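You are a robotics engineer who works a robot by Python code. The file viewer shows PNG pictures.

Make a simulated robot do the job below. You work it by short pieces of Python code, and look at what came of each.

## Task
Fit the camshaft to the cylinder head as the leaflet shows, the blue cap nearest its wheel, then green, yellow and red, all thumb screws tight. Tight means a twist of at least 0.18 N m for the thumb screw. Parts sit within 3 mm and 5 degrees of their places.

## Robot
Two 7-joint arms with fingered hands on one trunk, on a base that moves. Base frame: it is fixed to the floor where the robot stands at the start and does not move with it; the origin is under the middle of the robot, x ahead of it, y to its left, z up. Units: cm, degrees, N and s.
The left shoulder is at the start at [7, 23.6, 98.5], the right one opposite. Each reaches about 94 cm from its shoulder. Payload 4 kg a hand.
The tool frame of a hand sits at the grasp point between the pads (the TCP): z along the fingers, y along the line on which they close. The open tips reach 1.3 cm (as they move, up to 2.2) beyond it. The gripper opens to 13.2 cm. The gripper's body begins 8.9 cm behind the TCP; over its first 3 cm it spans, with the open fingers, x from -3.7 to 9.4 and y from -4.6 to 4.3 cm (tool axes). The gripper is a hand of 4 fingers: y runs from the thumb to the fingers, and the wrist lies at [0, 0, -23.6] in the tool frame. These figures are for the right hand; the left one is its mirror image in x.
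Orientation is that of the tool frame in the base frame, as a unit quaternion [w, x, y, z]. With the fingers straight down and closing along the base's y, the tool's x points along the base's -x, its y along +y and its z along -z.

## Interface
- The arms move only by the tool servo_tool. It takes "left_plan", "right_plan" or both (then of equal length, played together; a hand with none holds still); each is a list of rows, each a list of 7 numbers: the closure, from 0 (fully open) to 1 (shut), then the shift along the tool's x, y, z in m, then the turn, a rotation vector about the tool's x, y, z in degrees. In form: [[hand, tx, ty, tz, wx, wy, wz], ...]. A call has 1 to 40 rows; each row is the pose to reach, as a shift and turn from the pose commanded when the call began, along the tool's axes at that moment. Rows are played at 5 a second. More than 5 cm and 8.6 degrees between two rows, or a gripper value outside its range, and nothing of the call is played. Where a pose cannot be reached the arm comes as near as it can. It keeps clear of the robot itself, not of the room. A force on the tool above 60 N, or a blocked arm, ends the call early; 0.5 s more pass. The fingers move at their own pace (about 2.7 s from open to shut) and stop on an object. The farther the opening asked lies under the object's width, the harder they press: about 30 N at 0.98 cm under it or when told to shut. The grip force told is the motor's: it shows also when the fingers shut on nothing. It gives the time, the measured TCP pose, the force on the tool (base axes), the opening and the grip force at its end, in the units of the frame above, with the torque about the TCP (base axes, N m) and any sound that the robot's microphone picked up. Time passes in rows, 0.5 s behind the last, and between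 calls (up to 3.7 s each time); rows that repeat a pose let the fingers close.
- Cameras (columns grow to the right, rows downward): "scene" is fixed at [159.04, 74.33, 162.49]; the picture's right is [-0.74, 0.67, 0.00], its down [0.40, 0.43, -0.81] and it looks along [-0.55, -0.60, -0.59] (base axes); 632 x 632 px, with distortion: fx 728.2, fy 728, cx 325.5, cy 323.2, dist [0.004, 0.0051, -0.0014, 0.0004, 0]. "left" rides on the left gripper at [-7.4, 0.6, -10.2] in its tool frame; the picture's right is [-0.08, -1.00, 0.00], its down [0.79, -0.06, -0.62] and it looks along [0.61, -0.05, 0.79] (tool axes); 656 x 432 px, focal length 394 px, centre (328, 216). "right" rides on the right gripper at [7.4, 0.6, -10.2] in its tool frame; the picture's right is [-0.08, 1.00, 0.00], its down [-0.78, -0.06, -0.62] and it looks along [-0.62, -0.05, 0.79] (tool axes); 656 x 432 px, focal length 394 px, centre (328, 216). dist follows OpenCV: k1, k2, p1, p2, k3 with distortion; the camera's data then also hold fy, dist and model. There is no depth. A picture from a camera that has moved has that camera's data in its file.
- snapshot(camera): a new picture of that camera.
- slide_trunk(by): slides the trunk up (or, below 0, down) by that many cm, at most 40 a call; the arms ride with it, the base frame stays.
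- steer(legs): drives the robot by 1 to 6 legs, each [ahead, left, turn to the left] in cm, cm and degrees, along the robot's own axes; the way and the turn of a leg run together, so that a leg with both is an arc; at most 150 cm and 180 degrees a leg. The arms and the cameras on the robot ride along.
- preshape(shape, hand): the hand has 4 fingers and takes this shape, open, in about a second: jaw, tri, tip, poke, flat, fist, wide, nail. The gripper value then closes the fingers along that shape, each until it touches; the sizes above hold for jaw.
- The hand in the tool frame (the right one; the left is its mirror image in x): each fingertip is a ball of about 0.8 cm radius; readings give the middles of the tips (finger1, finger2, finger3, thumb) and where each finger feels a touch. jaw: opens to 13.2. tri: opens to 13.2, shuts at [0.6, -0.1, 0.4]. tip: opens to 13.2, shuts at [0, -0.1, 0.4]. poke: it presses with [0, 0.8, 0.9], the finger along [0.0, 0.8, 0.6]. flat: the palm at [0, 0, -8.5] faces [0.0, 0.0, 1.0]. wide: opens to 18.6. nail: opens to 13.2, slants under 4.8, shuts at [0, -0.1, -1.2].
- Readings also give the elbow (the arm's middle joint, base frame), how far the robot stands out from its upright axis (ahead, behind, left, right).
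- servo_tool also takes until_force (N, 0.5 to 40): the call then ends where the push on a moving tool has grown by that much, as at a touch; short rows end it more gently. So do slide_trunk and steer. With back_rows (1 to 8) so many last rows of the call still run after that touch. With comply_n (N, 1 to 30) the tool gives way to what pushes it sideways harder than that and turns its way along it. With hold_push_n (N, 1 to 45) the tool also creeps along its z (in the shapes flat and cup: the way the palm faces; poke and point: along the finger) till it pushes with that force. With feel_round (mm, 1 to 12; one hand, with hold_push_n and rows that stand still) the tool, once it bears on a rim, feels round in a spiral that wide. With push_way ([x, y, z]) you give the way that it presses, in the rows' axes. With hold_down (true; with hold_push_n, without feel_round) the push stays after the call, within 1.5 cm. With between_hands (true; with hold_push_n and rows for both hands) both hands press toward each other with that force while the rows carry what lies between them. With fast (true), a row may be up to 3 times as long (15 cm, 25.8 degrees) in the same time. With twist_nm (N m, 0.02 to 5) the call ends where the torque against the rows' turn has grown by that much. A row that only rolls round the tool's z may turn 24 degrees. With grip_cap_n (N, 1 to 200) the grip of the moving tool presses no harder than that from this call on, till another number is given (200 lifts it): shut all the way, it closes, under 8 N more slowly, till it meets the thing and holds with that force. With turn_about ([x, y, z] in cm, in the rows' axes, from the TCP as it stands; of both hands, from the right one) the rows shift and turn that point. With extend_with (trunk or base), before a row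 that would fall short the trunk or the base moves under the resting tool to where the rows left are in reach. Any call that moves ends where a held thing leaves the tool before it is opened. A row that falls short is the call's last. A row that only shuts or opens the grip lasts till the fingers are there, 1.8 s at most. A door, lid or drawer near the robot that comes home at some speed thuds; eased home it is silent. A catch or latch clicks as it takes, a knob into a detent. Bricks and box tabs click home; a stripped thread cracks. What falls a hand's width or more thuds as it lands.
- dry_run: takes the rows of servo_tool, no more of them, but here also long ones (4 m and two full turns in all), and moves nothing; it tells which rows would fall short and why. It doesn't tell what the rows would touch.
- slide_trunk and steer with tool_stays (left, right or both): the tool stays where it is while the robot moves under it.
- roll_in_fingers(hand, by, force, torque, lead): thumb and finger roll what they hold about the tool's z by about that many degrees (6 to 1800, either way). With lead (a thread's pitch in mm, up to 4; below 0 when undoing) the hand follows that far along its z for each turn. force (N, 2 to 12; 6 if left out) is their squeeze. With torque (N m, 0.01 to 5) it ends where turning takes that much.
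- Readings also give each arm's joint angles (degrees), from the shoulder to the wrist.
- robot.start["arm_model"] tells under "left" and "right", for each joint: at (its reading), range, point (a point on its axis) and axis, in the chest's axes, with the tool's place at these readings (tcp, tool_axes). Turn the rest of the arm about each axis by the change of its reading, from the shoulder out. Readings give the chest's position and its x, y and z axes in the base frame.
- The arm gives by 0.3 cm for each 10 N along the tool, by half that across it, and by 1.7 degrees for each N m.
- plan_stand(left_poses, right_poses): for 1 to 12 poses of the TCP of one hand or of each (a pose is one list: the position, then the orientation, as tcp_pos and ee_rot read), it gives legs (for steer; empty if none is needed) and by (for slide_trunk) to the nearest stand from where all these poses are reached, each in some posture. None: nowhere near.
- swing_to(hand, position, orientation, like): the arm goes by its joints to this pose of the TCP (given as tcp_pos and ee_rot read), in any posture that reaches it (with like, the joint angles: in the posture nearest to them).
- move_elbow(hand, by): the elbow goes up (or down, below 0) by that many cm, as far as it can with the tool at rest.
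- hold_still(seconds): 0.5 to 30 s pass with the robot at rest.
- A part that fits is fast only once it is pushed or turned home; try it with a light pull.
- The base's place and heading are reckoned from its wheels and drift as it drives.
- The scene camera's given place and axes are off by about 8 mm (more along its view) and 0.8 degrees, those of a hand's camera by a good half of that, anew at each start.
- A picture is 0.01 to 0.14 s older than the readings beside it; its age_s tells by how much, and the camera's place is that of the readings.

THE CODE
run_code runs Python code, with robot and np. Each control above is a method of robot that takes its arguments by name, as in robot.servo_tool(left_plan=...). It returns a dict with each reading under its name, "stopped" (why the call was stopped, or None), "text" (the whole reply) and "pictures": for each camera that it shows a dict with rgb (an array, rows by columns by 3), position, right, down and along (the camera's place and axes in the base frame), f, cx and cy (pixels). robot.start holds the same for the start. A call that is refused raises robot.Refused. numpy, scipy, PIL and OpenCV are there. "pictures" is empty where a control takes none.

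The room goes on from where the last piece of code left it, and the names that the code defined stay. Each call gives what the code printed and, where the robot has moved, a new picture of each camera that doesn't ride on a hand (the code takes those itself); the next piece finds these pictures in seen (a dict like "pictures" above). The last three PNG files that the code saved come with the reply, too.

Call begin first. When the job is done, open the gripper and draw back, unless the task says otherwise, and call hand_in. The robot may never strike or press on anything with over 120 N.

Request:
begin()

```text
The code runs in /workdir/runs/start0.
time: 0.0
left_tcp_pos: [51.78, 21.02, 102.09]
left_ee_rot: [-0.001, 0.0, 1.0, 0.0]
left_wrist_force: [0.0, -0.5, 0.3]
left_moment: [0.02, 0.0, -0.01]
left_gripper_width: 13.16
left_grasp_force: 0.0
left_shape: jaw
left_fingertips: [[-2.29, 7.38, 0.48], [0.08, 7.36, 0.5], [2.24, 7.38, 0.51], [0.04, -7.52, 0.32]]
left_joint angles: [155.0, 16.7, -138.6, 83.8, -83.7, 61.3, -137.7]
left_elbow: [23.67, 31.85, 128.05]
right_tcp_pos: [50.28, -24.75, 103.1]
right_ee_rot: [-0.001, 0.001, 1.0, 0.0]
right_wrist_force: [-0.4, -0.2, 0.2]
right_moment: [0.01, 0.01, 0.01]
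right_gripper_width: 13.17
right_grasp_force: 0.1
right_shape: jaw
right_fingertips: [[2.26, 7.38, 0.5], [-0.02, 7.43, 0.43], [-2.35, 7.35, 0.54], [0.02, -7.51, 0.44]]
right_joint angles: [159.8, 18.8, -144.2, 86.4, -83.7, 63.2, 37.8]
right_elbow: [20.89, -32.75, 128.9]
trunk travel left (down, up): [-46.5, 47.5]
robot x, y, heading: [0.01, -0.06, -0.0]
stands out: [61.9, 28.8, 39.7, 41.1]
chest position: [0.34, 0.06, 98.54]
chest axes: [[1.0, 0.0, -0.0031], [0.0, 1.0, 0.0001], [0.0031, -0.0001, 1.0]]
at 0 s; pictures: scene
```

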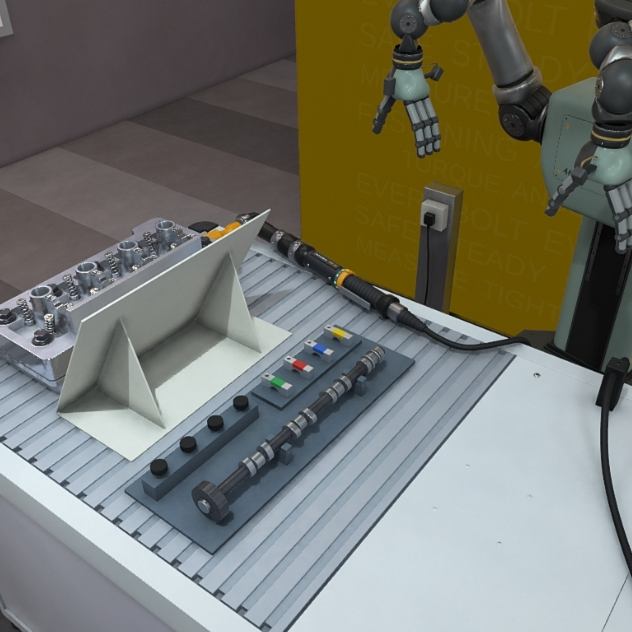

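```python
from PIL import Image
import json
print(robot.start.keys())
print(robot.start['arm_model'])
for c in ['left','right','scene']:
    r=robot.snapshot(camera=c)
    p=r['pictures'][c]
    print(c,{k:v for k,v in p.items() if k!='rgb'})
    im=Image.fromarray(p['rgb'])
    if c=='scene': im=im.resize((1264,1264),Image.LANCZOS)
    im.save(c+'.png')
```

```text
dict_keys(['stopped', 'text', 'time', 'left_tcp_pos', 'left_ee_rot', 'left_wrist_force', 'left_moment', 'left_gripper_width', 'left_grasp_force', 'left_shape', 'left_fingertips', 'left_joint angles', 'left_elbow', 'right_tcp_pos', 'right_ee_rot', 'right_wrist_force', 'right_moment', 'right_gripper_width', 'right_grasp_force', 'right_shape', 'right_fingertips', 'right_joint angles', 'right_elbow', 'trunk travel left (down, up)', 'robot x, y, heading', 'stands out', 'chest position', 'chest axes', 'pictures', 'arm_model'])
{'left': {'at': [154.97, 16.74, -138.64, 83.85, -83.72, 61.34, -137.66], 'range': [[-66.0, 170.0], [-23.0, 147.0], [-147.0, 147.0], [2.0, 144.0], [-84.0, 84.0], [-115.0, 115.0], [-172.0, 172.0]], 'point': [[6.69, 16.24, 0.05], [6.69, 23.56, 0.05], [10.88, 26.56, 9.1], [23.06, 31.58, 29.78], [46.47, 15.93, 31.18], [51.12, 21.03, 27.44], [51.15, 21.03, 21.94]], 'axis': [[0.0, -1.0, 0.0001], [-0.9074, 0.0, 0.4202], [-0.4024, -0.2882, -0.8689], [0.5088, 0.7187, -0.474], [-0.3185, -0.3543, -0.8792], [-0.7394, 0.6733, -0.0035], [-0.005, -0.0003, 1.0]], 'slides': [False, False, False, False, False, False, False], 'tcp': [51.24, 21.03, 3.81], 'tool_axes': [[-1.0, -0.0004, -0.005], [-0.0004, 1.0, 0.0003], [0.005, 0.0003, -1.0]]}, 'right': {'at': [159.76, 18.79, -144.2, 86.41, -83.74, 63.17, 37.84], 'range': [[-66.0, 170.0], [-23.0, 147.0], [-147.0, 147.0], [2.0, 144.0], [-84.0, 84.0], [-115.0, 115.0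], [-172.0, 172.0]], 'point': [[6.69, -16.22, 0.05], [6.69, -23.54, 0.05], [10.07, -26.9, 9.32], [20.56, -32.99, 30.63], [45.1, -19.18, 32.16], [49.41, -24.72, 28.64], [49.44, -24.72, 23.14]], 'axis': [[0.0, -1.0, 0.0001], [0.9394, 0.0, -0.343], [0.3247, -0.322, 0.8893], [-0.4599, 0.7679, 0.4459], [0.2723, -0.356, 0.8939], [0.79, 0.6131, 0.0036], [0.005, -0.0006, -1.0]], 'slides': [False, False, False, False, False, False, False], 'tcp': [49.53, -24.73, 5.01], 'tool_axes': [[-1.0, 0.0005, -0.005], [0.0005, 1.0, -0.0006], [0.005, -0.0006, -1.0]]}}
left {'position': array([ 59.23,  21.58, 111.95]), 'right': array([ 7.72e-02, -9.97e-01, -1.00e-04]), 'down': array([-0.7828, -0.0607,  0.6192]), 'along': array([-0.6174, -0.0478, -0.7853]), 'f': 393.8, 'cx': 328.0, 'cy': 216.0, 'age_s': 0.109}
right {'position': array([ 42.83, -24.18, 113.36]), 'right': array([ 0.0789,  0.9969, -0.0011]), 'down': array([ 0.7852, -0.0614,  0.6161]), 'along': array([ 0.6141, -0.0495, -0.7877]), 'f': 393.8, 'cx': 328.0, 'cy': 216.0, 'age_s': 0.09}
scene {'position': array([159.04,  74.33, 162.49]), 'right': array([-0.7389,  0.6738,  0.    ]), 'down': array([ 0.3952,  0.4334, -0.8099]), 'along': array([-0.5458, -0.5984, -0.5865]), 'f': 728.2, 'cx': 325.5, 'cy': 323.2, 'fy': 728.0, 'dist': array([ 0.004 ,  0.0051, -0.0014,  0.0004,  0.    ]), 'model': 'radial', 'age_s': 0.114}
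at 0 s; pictures: left.png, right.png, scene.png
```

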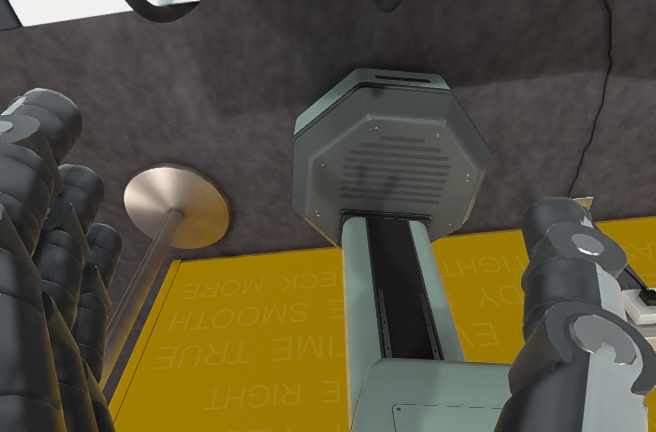

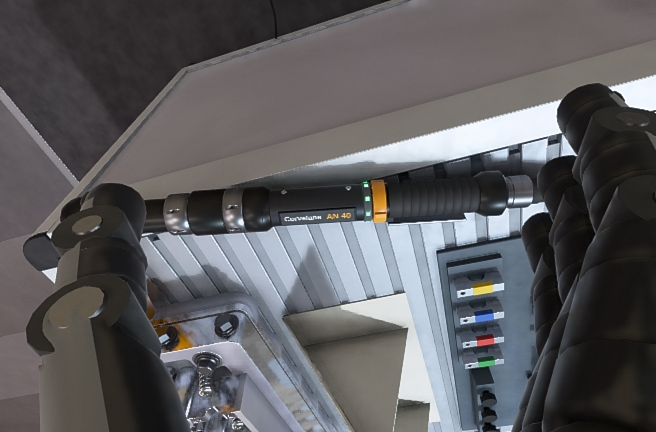

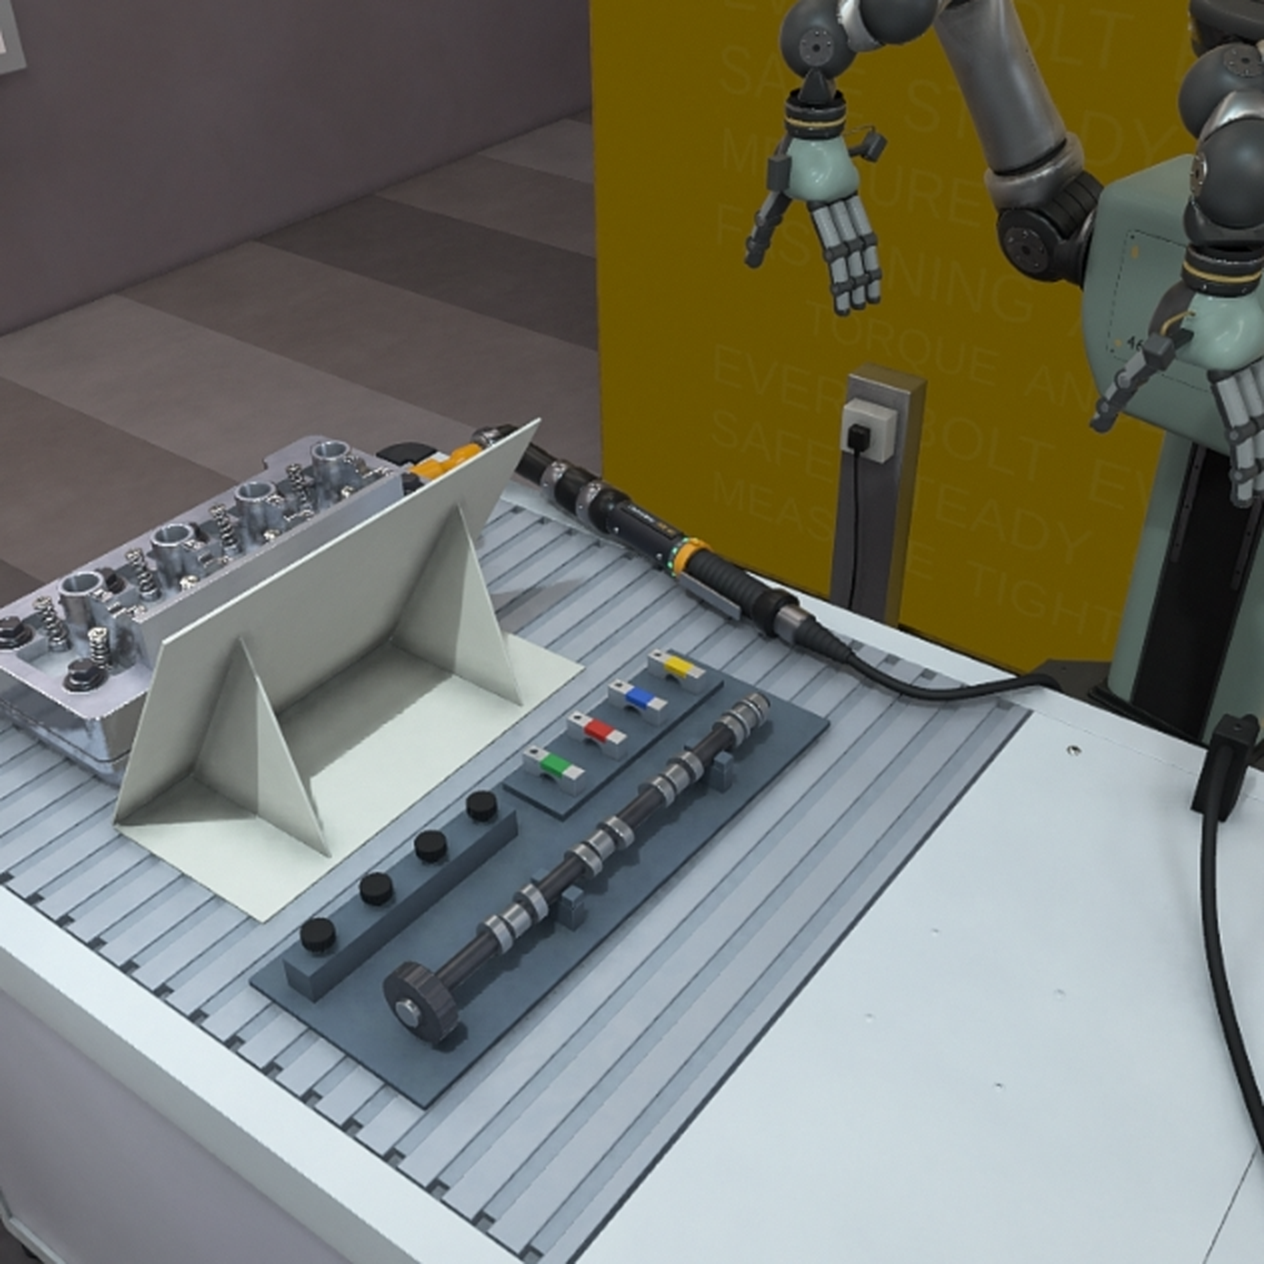

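```python
import cv2
from scipy.spatial.transform import Rotation as Rot
np.set_printoptions(precision=2,suppress=True,linewidth=150)
def ray(p,u,v):
    x=(u-p['cx'])/p['f']; y=(v-p['cy'])/p.get('fy',p['f'])
    if 'dist' in p:
        K=np.array([[p['f'],0,p['cx']],[0,p['fy'],p['cy']],[0,0,1]])
        x,y=cv2.undistortPoints(np.array([[[u,v]]],float),K,np.array(p['dist'],float))[0,0]
    d=np.array(p['along'])+x*np.array(p['right'])+y*np.array(p['down'])
    return np.array(p['position'],float),d/np.linalg.norm(d)
def onz(p,u,v,z):
    o,d=ray(p,u,v); return o+d*(z-o[2])/d[2]
def tri(obs):
    A=np.zeros((3,3));b=np.zeros(3);rs=[]
    for p,u,v in obs:
        o,d=ray(p,u,v);M=np.eye(3)-np.outer(d,d);A+=M;b+=M@o;rs.append((o,M))
    X=np.linalg.solve(A,b)
    return X,[round(float(np.linalg.norm(M@(X-o))),2) for o,M in rs]
def proj(p,X):
    d=np.array(X,float)-p['position'];z=d@p['along']
    return np.array([p['cx']+p['f']*(d@p['right'])/z,p['cy']+p['f']*(d@p['down'])/z])
PICS={}
def snap(c,name=None,scale=2):
    r=robot.snapshot(camera=c);p=r['pictures'][c]
    if name:
        PICS[name]=p
        im=Image.fromarray(p['rgb']);im=im.resize((int(im.width*scale),int(im.height*scale)),Image.LANCZOS);im.save(name+'.png')
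    return p
S0=snap('scene');R0=snap('right')
for n,(a,b) in dict(yellow=((339,332.5),(483,289)),blue=((319,348),(484,317)),red=((298,364),(485,341)),green=((277,382.5),(486,362))).items():
    print(n,tri([(S0,*a),(R0,*b)]))
print(robot.start['text'])
```

```text
yellow (array([82.09, -7.08, 79.44]), [0.63, 0.63])
blue (array([88.02, -6.06, 79.36]), [0.53, 0.53])
red (array([93.87, -5.06, 79.29]), [0.4, 0.4])
green (array([99.77, -3.87, 79.07]), [0.41, 0.41])
time: 0.0
left_tcp_pos: [51.78, 21.02, 102.09]
left_ee_rot: [-0.001, 0.0, 1.0, 0.0]
left_wrist_force: [0.0, -0.5, 0.3]
left_moment: [0.02, 0.0, -0.01]
left_gripper_width: 13.16
left_grasp_force: 0.0
left_shape: jaw
left_fingertips: [[-2.29, 7.38, 0.48], [0.08, 7.36, 0.5], [2.24, 7.38, 0.51], [0.04, -7.52, 0.32]]
left_joint angles: [155.0, 16.7, -138.6, 83.8, -83.7, 61.3, -137.7]
left_elbow: [23.67, 31.85, 128.05]
right_tcp_pos: [50.28, -24.75, 103.1]
right_ee_rot: [-0.001, 0.001, 1.0, 0.0]
right_wrist_force: [-0.4, -0.2, 0.2]
right_moment: [0.01, 0.01, 0.01]
right_gripper_width: 13.17
right_grasp_force: 0.1
right_shape: jaw
right_fingertips: [[2.26, 7.38, 0.5], [-0.02, 7.43, 0.43], [-2.35, 7.35, 0.54], [0.02, -7.51, 0.44]]
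right_joint angles: [159.8, 18.8, -144.2, 86.4, -83.7, 63.2, 37.8]
right_elbow: [20.89, -32.75, 128.9]
trunk travel left (down, up): [-46.5, 47.5]
robot x, y, heading: [0.01, -0.06, -0.0]
stands out: [61.9, 28.8, 39.7, 41.1]
chest position: [0.34, 0.06, 98.54]
chest axes: [[1.0, 0.0, -0.0031], [0.0, 1.0, 0.0001], [0.0031, -0.0001, 1.0]]
at 0 s; pictures: none, as the robot has not moved
```

```python
from PIL import ImageDraw
def ortho(p,z,x0,x1,y0,y1,ppc=10,name=None,grid=10):
    # image: up = +x, left = +y
    xs=np.arange(x1,x0,-1/ppc);ys=np.arange(y1,y0,-1/ppc)
    X,Y=np.meshgrid(xs,ys,indexing='ij')
    P=np.stack([X,Y,np.full_like(X,z)],-1)-p['position']
    zz=P@p['along'];u=p['cx']+p['f']*(P@p['right'])/zz;v=p['cy']+p['f']*(P@p['down'])/zz
    u[zz<=0]=-10
    im=cv2.remap(p['rgb'],u.astype(np.float32),v.astype(np.float32),cv2.INTER_CUBIC)
    im=Image.fromarray(im);d=ImageDraw.Draw(im)
    if grid:
        for x in np.arange(np.ceil(x0/grid)*grid,x1,grid):
            d.line([(0,(x1-x)*ppc),(12,(x1-x)*ppc)],fill=(255,0,0));d.text((14,(x1-x)*ppc-5),'%g'%x,fill=(255,0,0))
            for y in np.arange(np.ceil(y0/grid)*grid,y1,grid):
                cx,cy=(y1-y)*ppc,(x1-x)*ppc
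                d.line([(cx-3,cy),(cx+3,cy)],fill=(255,0,0));d.line([(cx,cy-3),(cx,cy+3)],fill=(255,0,0))
        for y in np.arange(np.ceil(y0/grid)*grid,y1,grid):
            d.text(((y1-y)*ppc-8,2),'%g'%y,fill=(255,0,0))
    if name: im.save(name+'.png')
    return im
ortho(S0,75,30,150,-80,70,7,'map');
```

```text
at 0 s; pictures: map.png
```

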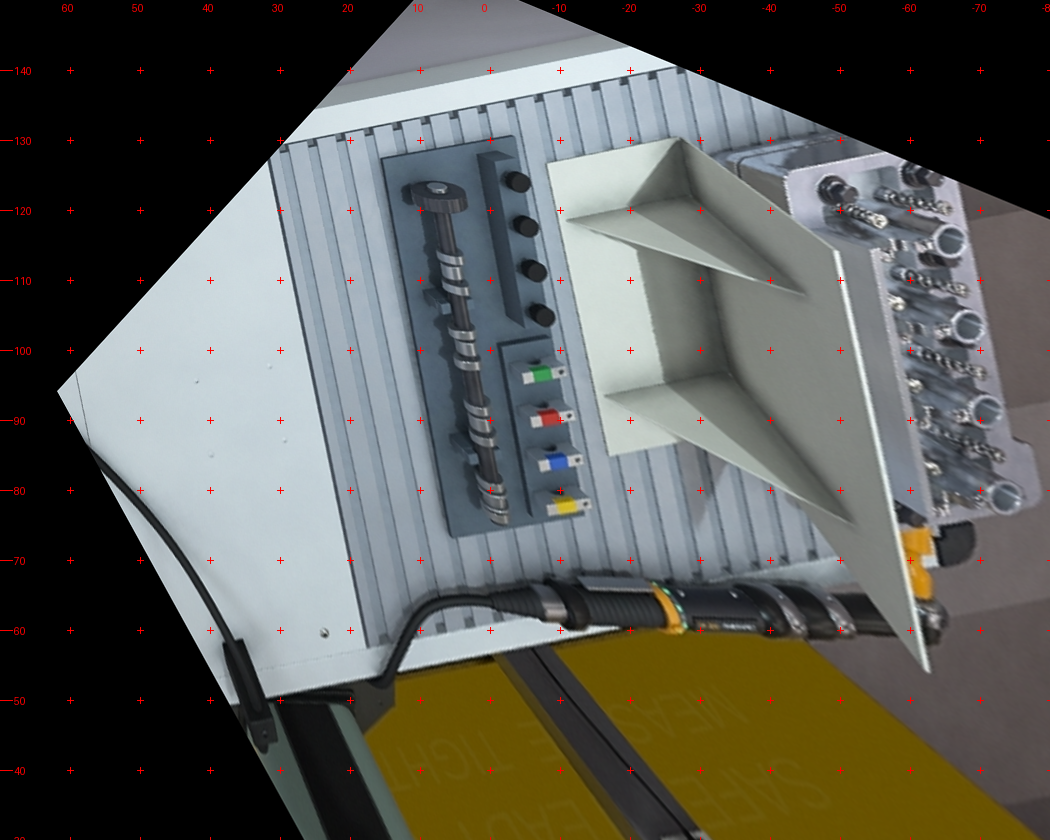

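```python
import time
LAST=dict(robot.start)
def upd(r):
    global LAST
    LAST.update({k:v for k,v in r.items() if k not in('pictures',)})
    return r
def q2R(q): return Rot.from_quat([q[1],q[2],q[3],q[0]]).as_matrix()
def R2q(R):
    q=Rot.from_matrix(R).as_quat();return [float(q[3]),float(q[0]),float(q[1]),float(q[2])]
def pose(h): return np.array(LAST[h+'_tcp_pos'],float),q2R(LAST[h+'_ee_rot'])
GRIP={'left':0.0,'right':0.0}
def rows_to(h,P,R,g=None,step=4.0,astep=7.0,minrows=1):
    p0,R0=pose(h)
    if P is None:P=p0
    if R is None:R=R0
    d=R0.T@(np.array(P,float)-p0);w=Rot.from_matrix(R0.T@R).as_rotvec(degrees=True)
    n=int(max(minrows,np.ceil(np.linalg.norm(d)/step),np.ceil(np.linalg.norm(w)/astep)))
    if g is None:g=GRIP[h]
    return [[float(g)]+list(map(float,d*(i/n)/100))+list(map(float,w*i/n)) for i in range(1,n+1)]
def st(h,r=None):
    p,R=pose(h)
    print(h,'p',p,'z',R[:,2],'y',R[:,1],'F',LAST[h+'_wrist_force'],'M',LAST[h+'_moment'],'w',LAST[h+'_gripper_width'],'gf',LAST[h+'_grasp_force'],'q',LAST[h+'_joint angles'],'stop',LAST.get('stopped'))
def move(h,P=None,R=None,g=None,step=4.0,astep=7.0,quiet=False,hold=0,**kw):
    rows=rows_to(h,P,R,g,step,astep)
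    rows+= [rows[-1]]*hold
    assert len(rows)<=40,len(rows)
    if g is not None: GRIP[h]=g
    r=upd(robot.servo_tool(**{h+'_plan':rows},**kw))
    if not quiet or r['stopped']: st(h)
    return r
def dry(h,P,R):
    r=robot.dry_run(**{h+'_plan':rows_to(h,P,R)});return r['text']
def Rz(a): return Rot.from_euler('z',a,degrees=True).as_matrix()
def Ry(a): return Rot.from_euler('y',a,degrees=True).as_matrix()
def Rx(a): return Rot.from_euler('x',a,degrees=True).as_matrix()
RD=np.diag([-1.,1,-1])
r=upd(robot.slide_trunk(by=25));print(r['text'])
snap('right','r1',1.5);
```

```text
time: 3.6
left_tcp_pos: [52.0, 20.99, 126.9]
left_ee_rot: [-0.002, 0.0, 1.0, 0.0]
left_wrist_force: [0.0, -0.1, -0.4]
left_moment: [0.0, 0.01, 0.01]
left_gripper_width: 13.16
left_grasp_force: 0.0
left_shape: jaw
left_fingertips: [[-2.29, 7.38, 0.48], [0.08, 7.36, 0.5], [2.24, 7.38, 0.51], [0.04, -7.52, 0.32]]
left_joint angles: [155.2, 16.4, -138.9, 83.4, -84.1, 61.9, -138.3]
left_elbow: [23.59, 31.5, 152.98]
right_tcp_pos: [50.18, -24.83, 128.14]
right_ee_rot: [-0.002, 0.001, 1.0, 0.0]
right_wrist_force: [0.3, -0.4, 0.6]
right_moment: [0.0, 0.03, 0.0]
right_gripper_width: 13.17
right_grasp_force: 0.1
right_shape: jaw
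right_fingertips: [[2.26, 7.38, 0.5], [-0.02, 7.43, 0.43], [-2.35, 7.35, 0.54], [0.02, -7.51, 0.44]]
right_joint angles: [159.9, 18.5, -144.5, 86.0, -84.2, 63.6, 37.1]
right_elbow: [20.86, -33.01, 153.61]
trunk travel left (down, up): [-71.5, 22.5]
robot x, y, heading: [0.01, -0.06, -0.0]
stands out: [62.0, 28.8, 39.5, 40.9]
chest position: [0.36, -0.06, 123.21]
chest axes: [[1.0, 0.0, -0.0034], [0.0, 1.0, 0.0001], [0.0034, -0.0001, 1.0]]
at 4 s; pictures: scene, r1.png
```

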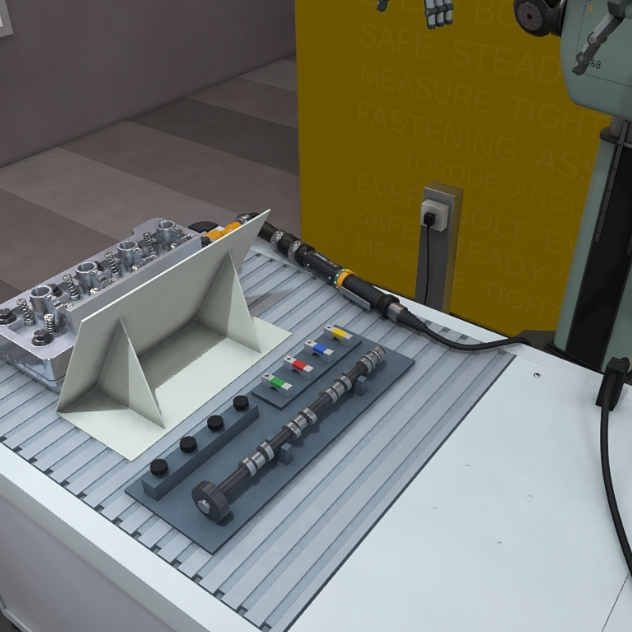

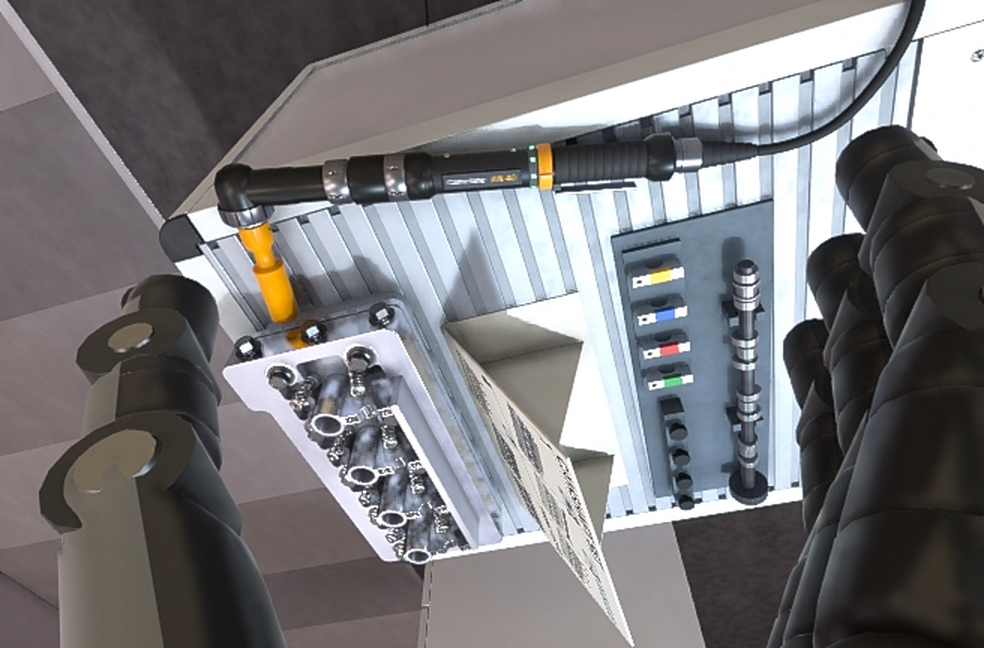

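```python
def mosaic(ps,name,rot=True,cols=2,scale=1.0):
    ims=[Image.fromarray(p['rgb']) for p in ps]
    if rot: ims=[i.rotate(180) for i in ims]
    w,h=ims[0].size;n=len(ims);rows=(n+cols-1)//cols
    M=Image.new('RGB',(w*cols,h*rows))
    for k,i in enumerate(ims): M.paste(i,((k%cols)*w,(k//cols)*h))
    if scale!=1: M=M.resize((int(M.width*scale),int(M.height*scale)),Image.LANCZOS)
    M.save(name+'.png')
ps=[]
P0=pose('right')[0]
for a in [-45,-90,-130]:
    move('right',P0,Rz(a)@RD)
    ps.append(snap('right'))
PAN=ps
mosaic(ps,'pan')
```

```text
right p [ 49.96 -24.74 128.28] z [ 0.  0. -1.] y [0.71 0.71 0.  ] F [-0.7, 0.5, 0.3] M [-0.05, -0.01, 0.01] w 13.17 gf 0.0 q [160.9, 18.4, -145.5, 87.5, -81.5, 64.0, 84.0] stop None
right p [ 50.36 -24.92 128.1 ] z [ 0.  0. -1.] y [1. 0. 0.] F [1.1, 0.0, -0.7] M [0.01, -0.01, 0.02] w 13.17 gf 0.0 q [161.0, 18.1, -146.3, 87.6, -80.3, 64.2, 129.9] stop None
right p [ 50.16 -24.77 128.19] z [ 0.   -0.01 -1.  ] y [ 0.76 -0.65  0.01] F [-0.3, -0.2, -0.1] M [-0.05, -0.03, 0.0] w 13.17 gf 0.2 q [159.9, 19.3, -143.4, 87.1, -83.9, 62.4, 168.8] stop None
at 9 s; pictures: scene, pan.png
```

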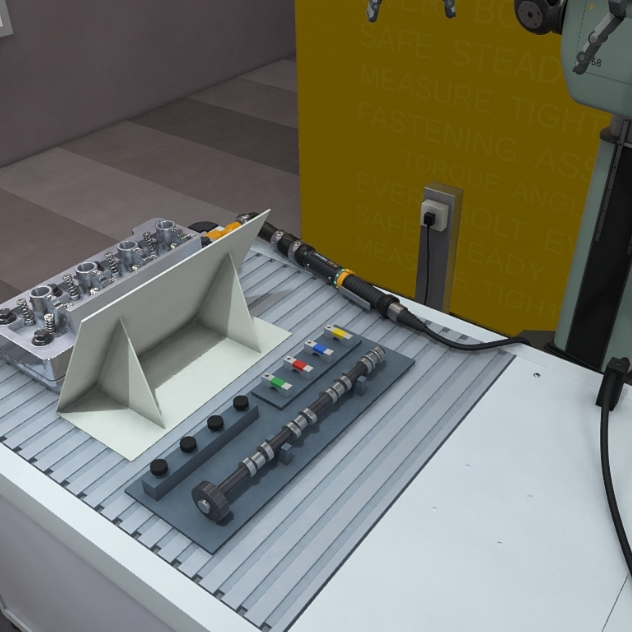

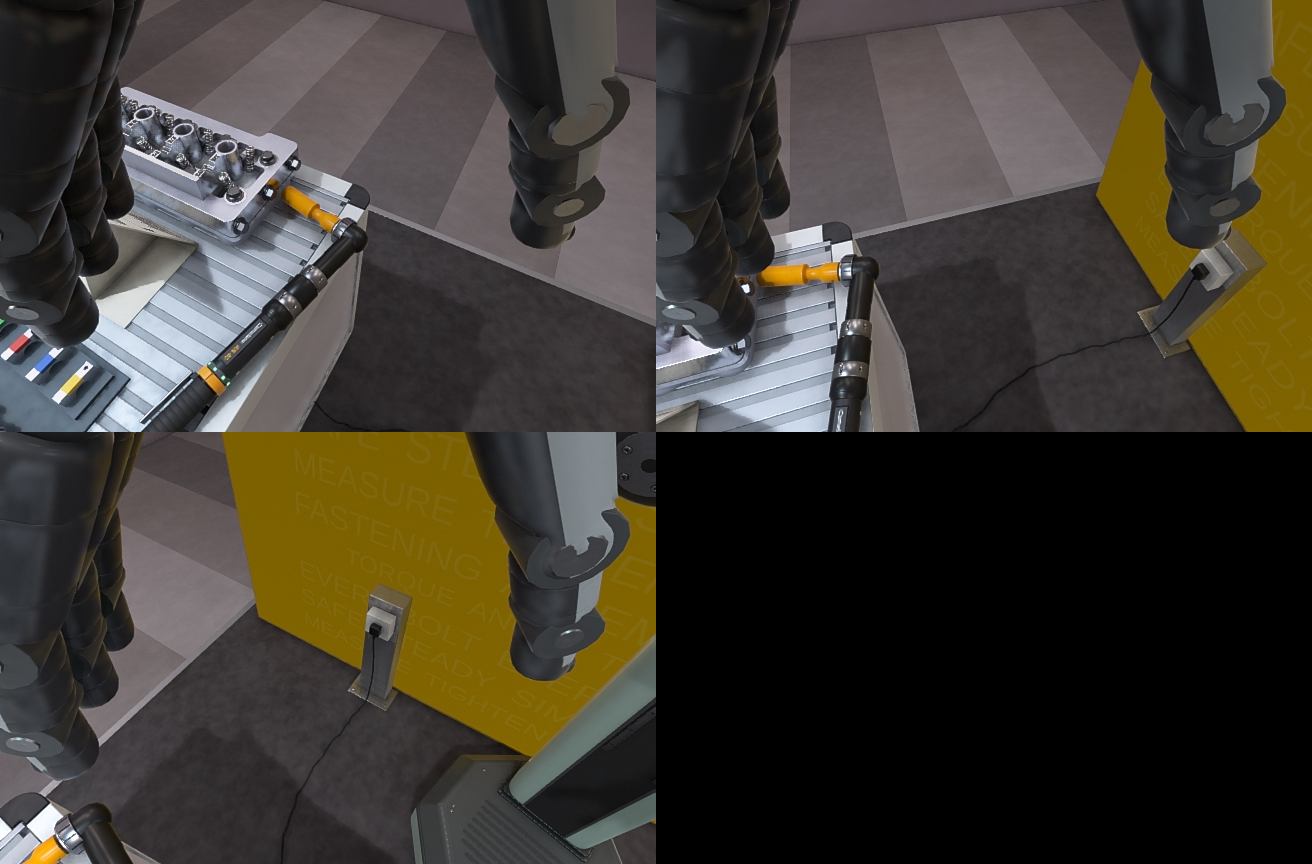

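```python
ps=[]
move('right',P0,Rz(-60)@RD,quiet=True)
move('right',P0,Rz(0)@Ry(-30)@RD);ps.append(snap('right'))
move('right',P0,Rz(45)@Ry(-30)@RD);ps.append(snap('right'))
move('right',P0,Rz(0)@RD,quiet=True);ps.append(snap('right'))
PL=pose('left')[0]
move('left',PL,Rz(-90)@RD);ps.append(snap('left'))
move('left',PL,Rz(-135)@RD);ps.append(snap('left'))
move('left',PL,Rz(-179)@RD);ps.append(snap('left'))
PAN2=ps
mosaic(ps,'pan')
ims=[np.array(ortho(p,0,-80,220,-220,80,2,grid=20)) for p in PAN[:3]+[PAN2[2]]]
Image.fromarray(np.vstack([np.hstack(ims[:2]),np.hstack(ims[2:])])).save('floor.png')
```

```text
right p [ 50.24 -24.91 127.94] z [ 0.5  -0.   -0.86] y [0. 1. 0.] F [0.2, -0.1, 0.3] M [0.0, 0.01, 0.02] w 13.17 gf 0.0 q [165.1, 44.7, -123.4, 117.4, -76.3, 27.0, 67.0] stop None
right p [ 50.18 -24.69 128.18] z [ 0.35  0.35 -0.87] y [-0.71  0.7   0.  ] F [0.2, 0.1, 0.8] M [0.01, -0.03, 0.02] w 13.17 gf 0.0 q [157.9, 56.2, -118.9, 108.3, -74.1, 39.4, 14.3] stop None
left p [ 51.59  20.92 126.93] z [ 0.  0. -1.] y [0.67 0.74 0.  ] F [0.0, -0.1, -0.5] M [0.03, 0.01, 0.0] w 13.16 gf 0.0 q [159.9, 13.8, -146.6, 87.9, -70.8, 66.2, -172.6] stop None
left p [ 51.69  20.97 126.81] z [ 0.01 -0.   -1.  ] y [0.69 0.73 0.  ] F [-1.4, 0.4, 0.0] M [0.01, -0.01, 0.01] w 13.16 gf 0.0 q [160.0, 14.5, -146.2, 88.3, -70.3, 65.8, -172.9] stop None
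left p [ 51.52  20.75 126.84] z [ 0.01 -0.01 -1.  ] y [0.7  0.71 0.01] F [-0.6, -0.5, -0.2] M [0.02, 0.03, 0.02] w 13.16 gf 0.0 q [160.3, 15.3, -145.5, 89.5, -69.7, 64.8, -172.8] stop None
at 22 s; pictures: scene, pan.png, floor.png
```

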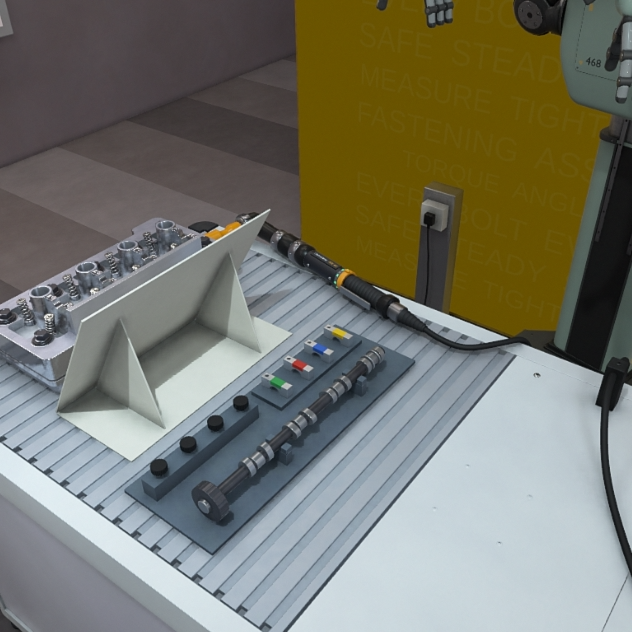

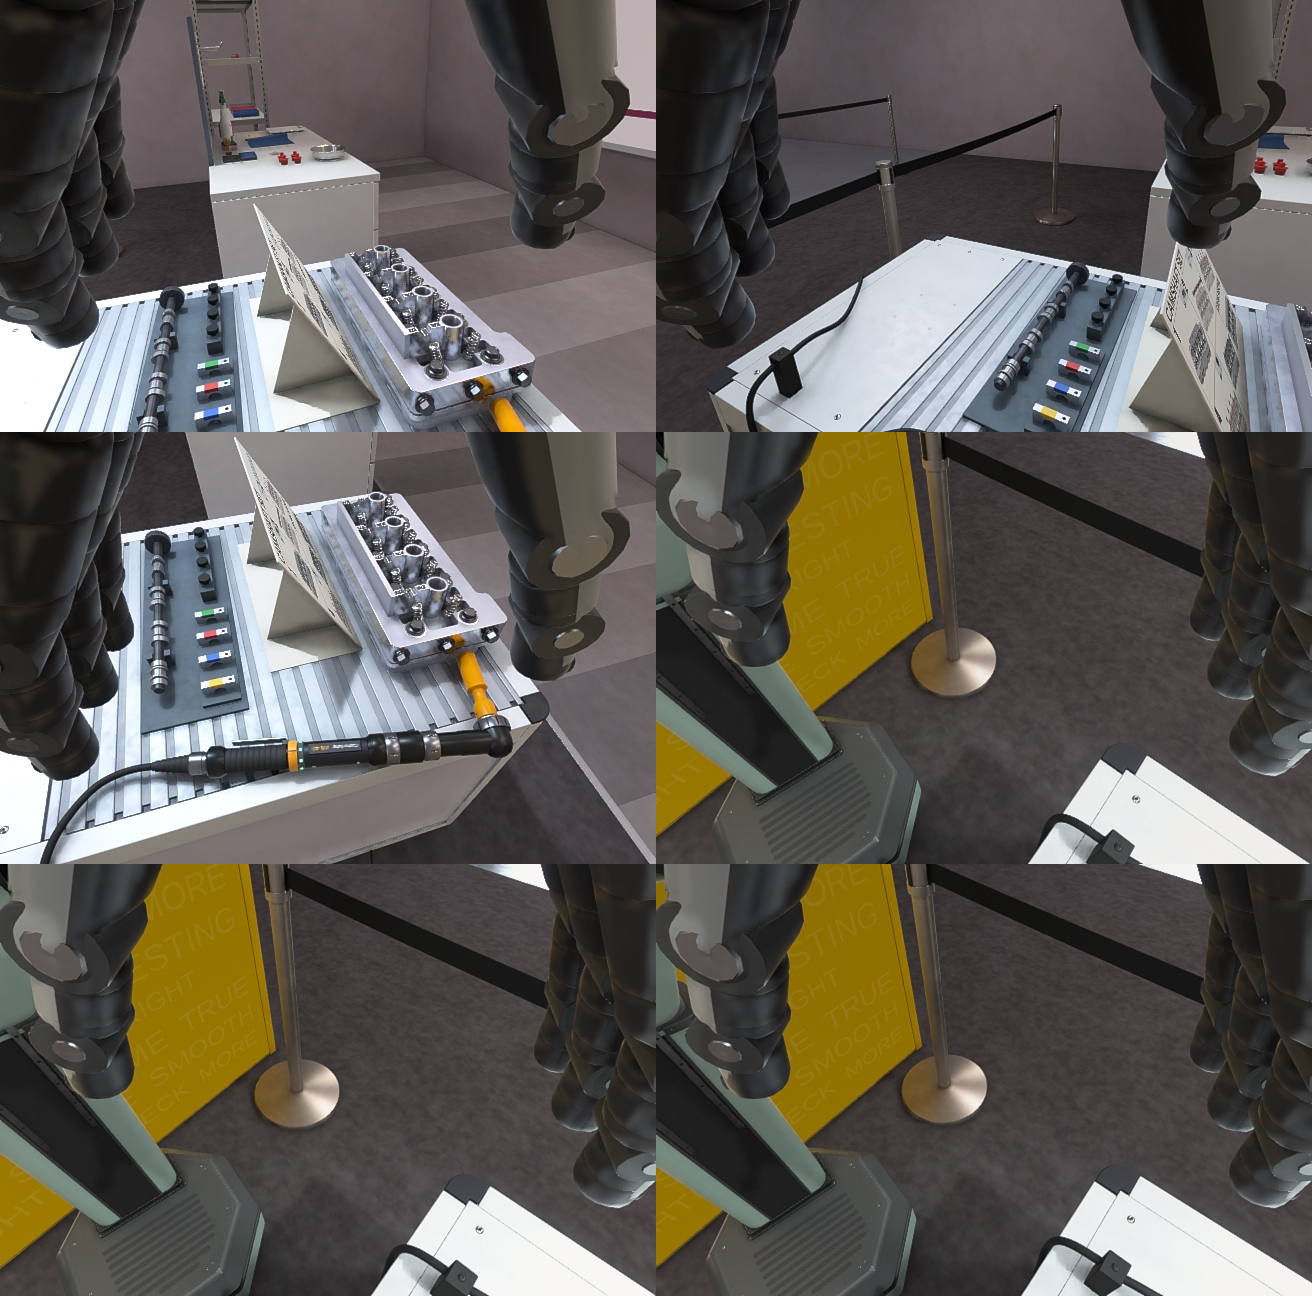

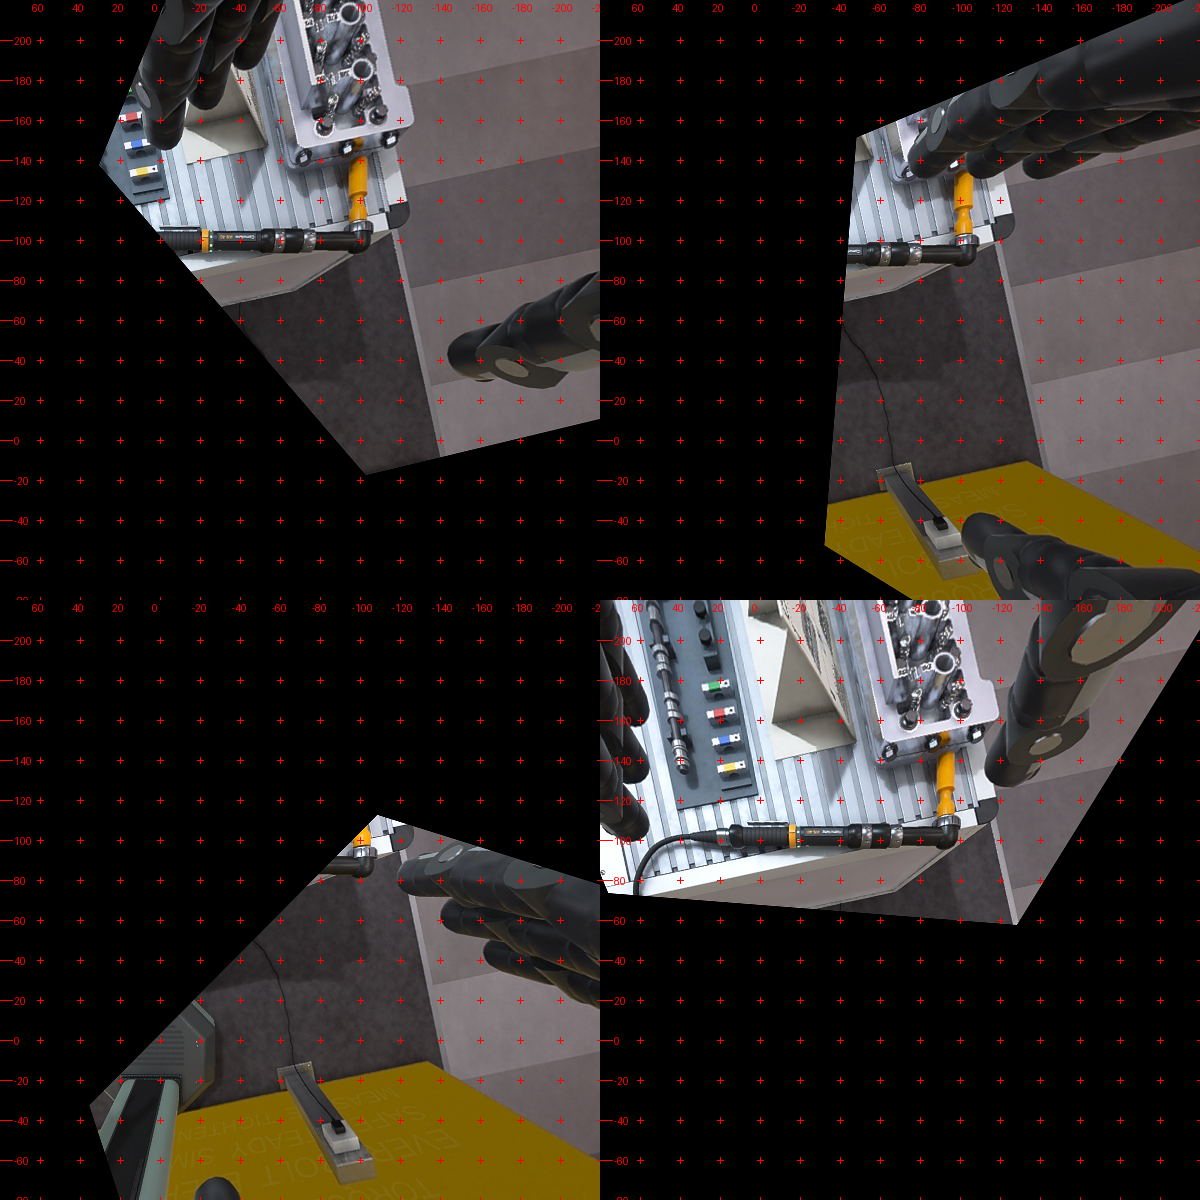

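```python
move('left',PL,RD)
def un(u,v): return 655-u,431-v
A=PAN2[0];B=PAN2[1];C=PAN2[2]
print('other bench floor',onz(C,*un(372,470-432),0),onz(C,*un(368,492-432),0))
print('other bench top corner',tri([(A,*un(210,193)),(B,*un(1143-656,193))]))
for z in (75,85,90):print(z,onz(A,*un(210,193),z),onz(A,*un(380,172),z))
print('table corner right-near',tri([(C,*un(548,712-432)),(PAN[0],*un(368,193)),(PAN[1],*un(848-656,226))]))
print('leaflet top far',tri([(A,*un(254,204)),(C,*un(235,438-432)),(S0,82,321)]))
p=PAN2[2];pp,RR=pose('right')
CAMR={'right':(RR.T@(p['position']-pp),RR.T@np.array([p['right'],p['down'],p['along']]).T)}
print(CAMR)
def lookpose(h,Cp,T,up=(0,0,1)):
    # image-down points to 'up' (picture is upside down, hand below camera)
    a=np.array(T,float)-Cp;a/=np.linalg.norm(a)
    d=np.array(up,float);d=d-a*(d@a);d/=np.linalg.norm(d)
    Rc=np.array([np.cross(d,a),d,a]).T
    t,Rm=CAMR[h];R=Rc@Rm.T
    U,_,Vt=np.linalg.svd(R);R=U@Vt
    return np.array(Cp,float)-R@t,R
for Cp in [(65,-62,125),(70,-62,125),(75,-60,122)]:
    P,R=lookpose('right',Cp,(105,-22,88));print(P,R[:,2]);print(dry('right',P,R))
```

```text
left p [ 52.05  21.18 127.  ] z [-0. -0. -1.] y [-0.  1. -0.] F [0.5, -0.6, 0.0] M [-0.01, 0.0, 0.01] w 13.16 gf 0.1 q [157.0, 15.5, -142.4, 85.3, -78.5, 63.8, -135.2] stop None
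other bench floor [304.95 -75.87   0.  ] [277.24 -69.1    0.  ]
other bench top corner (array([134.65,  -0.43, 101.78]), [0.99, 0.99])
75 [221.99  21.8   75.  ] [240.44 -64.31  75.  ]
85 [190.53  13.88  85.  ] [205.81 -57.43  85.  ]
90 [174.79   9.93  90.  ] [188.49 -53.99  90.  ]
table corner right-near (array([ 74.7 , -66.75,  74.84]), [0.21, 0.34, 0.39])
leaflet top far (array([127.75, -11.78, 101.53]), [0.06, 0.07, 0.02])
{'right': (array([  7.49,   0.62, -10.17]), array([[-0.08, -0.79, -0.61],
       [ 1.  , -0.06, -0.05],
       [ 0.  , -0.62,  0.79]]))}
[ 72.36 -54.67 117.79] [ 0.23  0.23 -0.95]
right hand would fall short: row 7, 8, 9, 10 (row 7: joint 3, 5 at its end (1 is at the shoulder); short by 2.9 cm and 4.0 degrees; the last pose is in reach with the trunk moved by 5.0 cm; with extend_with the robot looks for a place from which the rows are in reach)
right fingertips at the last pose, as now bent (base frame): [[65.2, -51.5, 116.4], [66.6, -49.9, 117.1], [68.1, -48.2, 117.9], [77.9, -59.6, 117.6]]
[ 76.71 -54.35 117.49] [ 0.19  0.22 -0.96]
right hand would fall short: row 5, 6, 7, 8, 9, 10, 11 (row 5: joint 3, 5 at its end (1 is at the shoulder); short by 1.3 cm and 2.0 degrees; no clear posture reaches the last pose from here; it does with the base 10.0 cm ahead and 0.0 to the left and the trunk moved by 15.0; it does with the tool turned by [-17.0, -23.0, -9.0] degrees about the base axes; with extend_with the robot looks for a place from which the rows are in reach)
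right fingertips at the last pose, as now bent (base frame): [[69.4, -51.7, 116.2], [70.7, -50.0, 116.8], [72.0, -48.2, 117.5], [82.5, -58.9, 117.3]]
[ 81.3  -52.05 114.45] [ 0.18  0.23 -0.96]
right hand would fall short: row 6, 7, 8, 9, 10, 11 (row 6: joint 3, 5 at its end (1 is at the shoulder); short by 4.1 cm and 5.0 degrees; no clear posture reaches the last pose from here; it does with the base 20.0 cm ahead and 0.0 to the left; with extend_with the robot looks for a place from which the rows are in reach)
right fingertips at the last pose, as now bent (base frame): [[73.8, -49.8, 113.1], [75.0, -48.0, 113.8], [76.3, -46.1, 114.5], [87.4, -56.3, 114.3]]
at 24 s; pictures: scene
```

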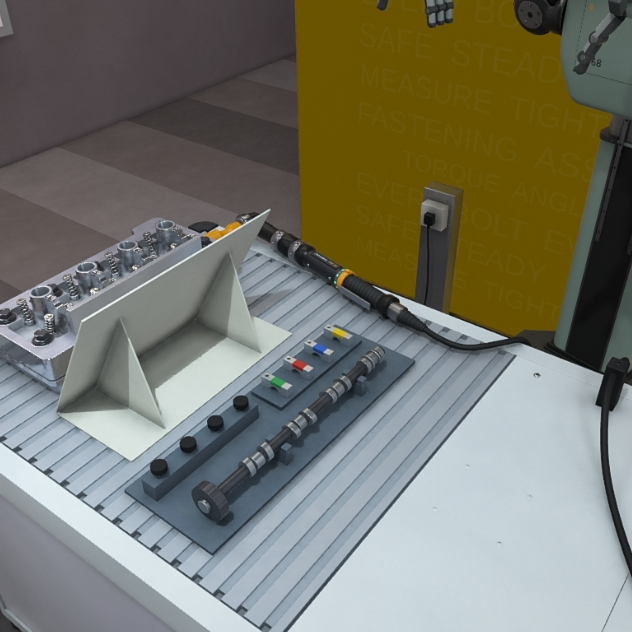

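```python
TH=11.5
RT=Rz(TH)
def T2B(u,v,z=0): return RT@np.array([u,v,z],float)
def B2T(P): return RT.T@np.array(P,float)
def drive(legs,**kw):
    r=upd(robot.steer(legs=legs,**kw));print('base',r['robot x, y, heading'],'T',B2T(list(r['robot x, y, heading'][:2])+[0])[:2],'stop',r['stopped']);return r
drive([[12,0,0],[0,0,TH],[10,-19,0]])
print(LAST['text'])
for Cp in [T2B(80,-75,122),T2B(85,-75,120),T2B(75,-75,122)]:
    P,R=lookpose('right',Cp,T2B(100,-40,90));print(P,R[:,2]);print(dry('right',P,R))
```

```text
base [25.75, -16.61, 11.5] T [ 21.92 -21.41] stop None
time: 28.0
left_tcp_pos: [72.39, 14.03, 127.01]
left_ee_rot: [-0.001, -0.099, 0.995, 0.0]
left_wrist_force: [0.7, -0.1, 0.4]
left_moment: [-0.02, -0.01, 0.01]
left_gripper_width: 13.16
left_grasp_force: 0.1
left_shape: jaw
left_fingertips: [[-2.29, 7.38, 0.48], [0.08, 7.36, 0.5], [2.24, 7.38, 0.51], [0.04, -7.52, 0.32]]
left_joint angles: [157.0, 15.5, -142.4, 85.3, -78.5, 63.8, -135.3]
left_elbow: [41.62, 17.94, 153.71]
right_tcp_pos: [79.8, -31.25, 128.46]
right_ee_rot: [0.001, -0.102, 0.995, 0.0]
right_wrist_force: [-0.9, 0.8, 0.4]
right_moment: [0.0, 0.01, 0.02]
right_gripper_width: 13.17
right_grasp_force: 0.1
right_shape: jaw
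right_fingertips: [[2.26, 7.38, 0.5], [-0.02, 7.43, 0.43], [-2.35, 7.35, 0.54], [0.02, -7.51, 0.44]]
right_joint angles: [160.7, 18.5, -145.2, 87.1, -82.0, 63.7, 38.8]
right_elbow: [52.38, -45.08, 154.06]
trunk travel left (down, up): [-71.5, 22.5]
robot x, y, heading: [25.75, -16.61, 11.5]
stands out: [62.0, 28.8, 38.9, 41.0]
chest position: [26.16, -16.9, 123.49]
chest axes: [[0.98, 0.1988, -0.0036], [-0.1988, 0.98, 0.0007], [0.0036, 0.0, 1.0]]
[ 96.39 -48.35 113.87] [ 0.07  0.22 -0.97]
every row is in reach
right fingertips at the last pose, as now bent (base frame): [[88.7, -48.7, 112.6], [89.2, -46.5, 113.1], [89.8, -44.4, 113.6], [103.7, -50.1, 113.5]]
[100.23 -47.04 111.91] [ 0.05  0.23 -0.97]
right hand would fall short: row 11 (row 11: joint 3, 5 at its end (1 is at the shoulder); short by 1.4 cm and 3.0 degrees; another posture of the arm reaches the last pose; with extend_with the robot looks for a place from which the rows are in reach)
right fingertips at the last pose, as now bent (base frame): [[92.6, -48.3, 110.6], [92.9, -46.0, 111.1], [93.2, -43.8, 111.7], [107.7, -48.0, 111.6]]
[ 92.51 -49.48 114.18] [ 0.11  0.24 -0.96]
every row is in reach
right fingertips at the last pose, as now bent (base frame): [[84.8, -49.0, 112.8], [85.6, -46.9, 113.4], [86.3, -44.8, 114.0], [99.6, -52.0, 113.8]]
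at 28 s; pictures: scene
```

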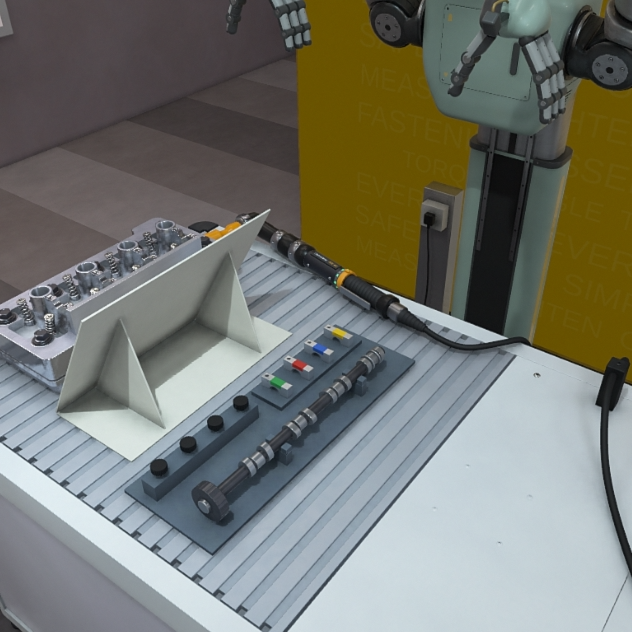

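```python
def view(p,name,scale=2,rot=True,box=None):
    im=Image.fromarray(p['rgb'])
    if rot: im=im.rotate(180)
    if box: im=im.crop(box)
    im.resize((int(im.width*scale),int(im.height*scale)),Image.LANCZOS).save(name+'.png')
P,R=lookpose('right',T2B(80,-75,122),T2B(100,-40,90))
move('right',P,R)
p=snap('right');PICS['lf1']=p;view(p,'lf1')
```

```text
right p [ 96.19 -48.37 113.99] z [ 0.08  0.23 -0.97] y [-0.97  0.24 -0.02] F [-0.5, 0.3, 0.2] M [0.0, -0.03, 0.0] w 13.17 gf 0.1 q [133.9, 37.3, -147.5, 57.2, -75.3, 52.9, -52.0] stop None
at 31 s; pictures: scene, lf1.png
```

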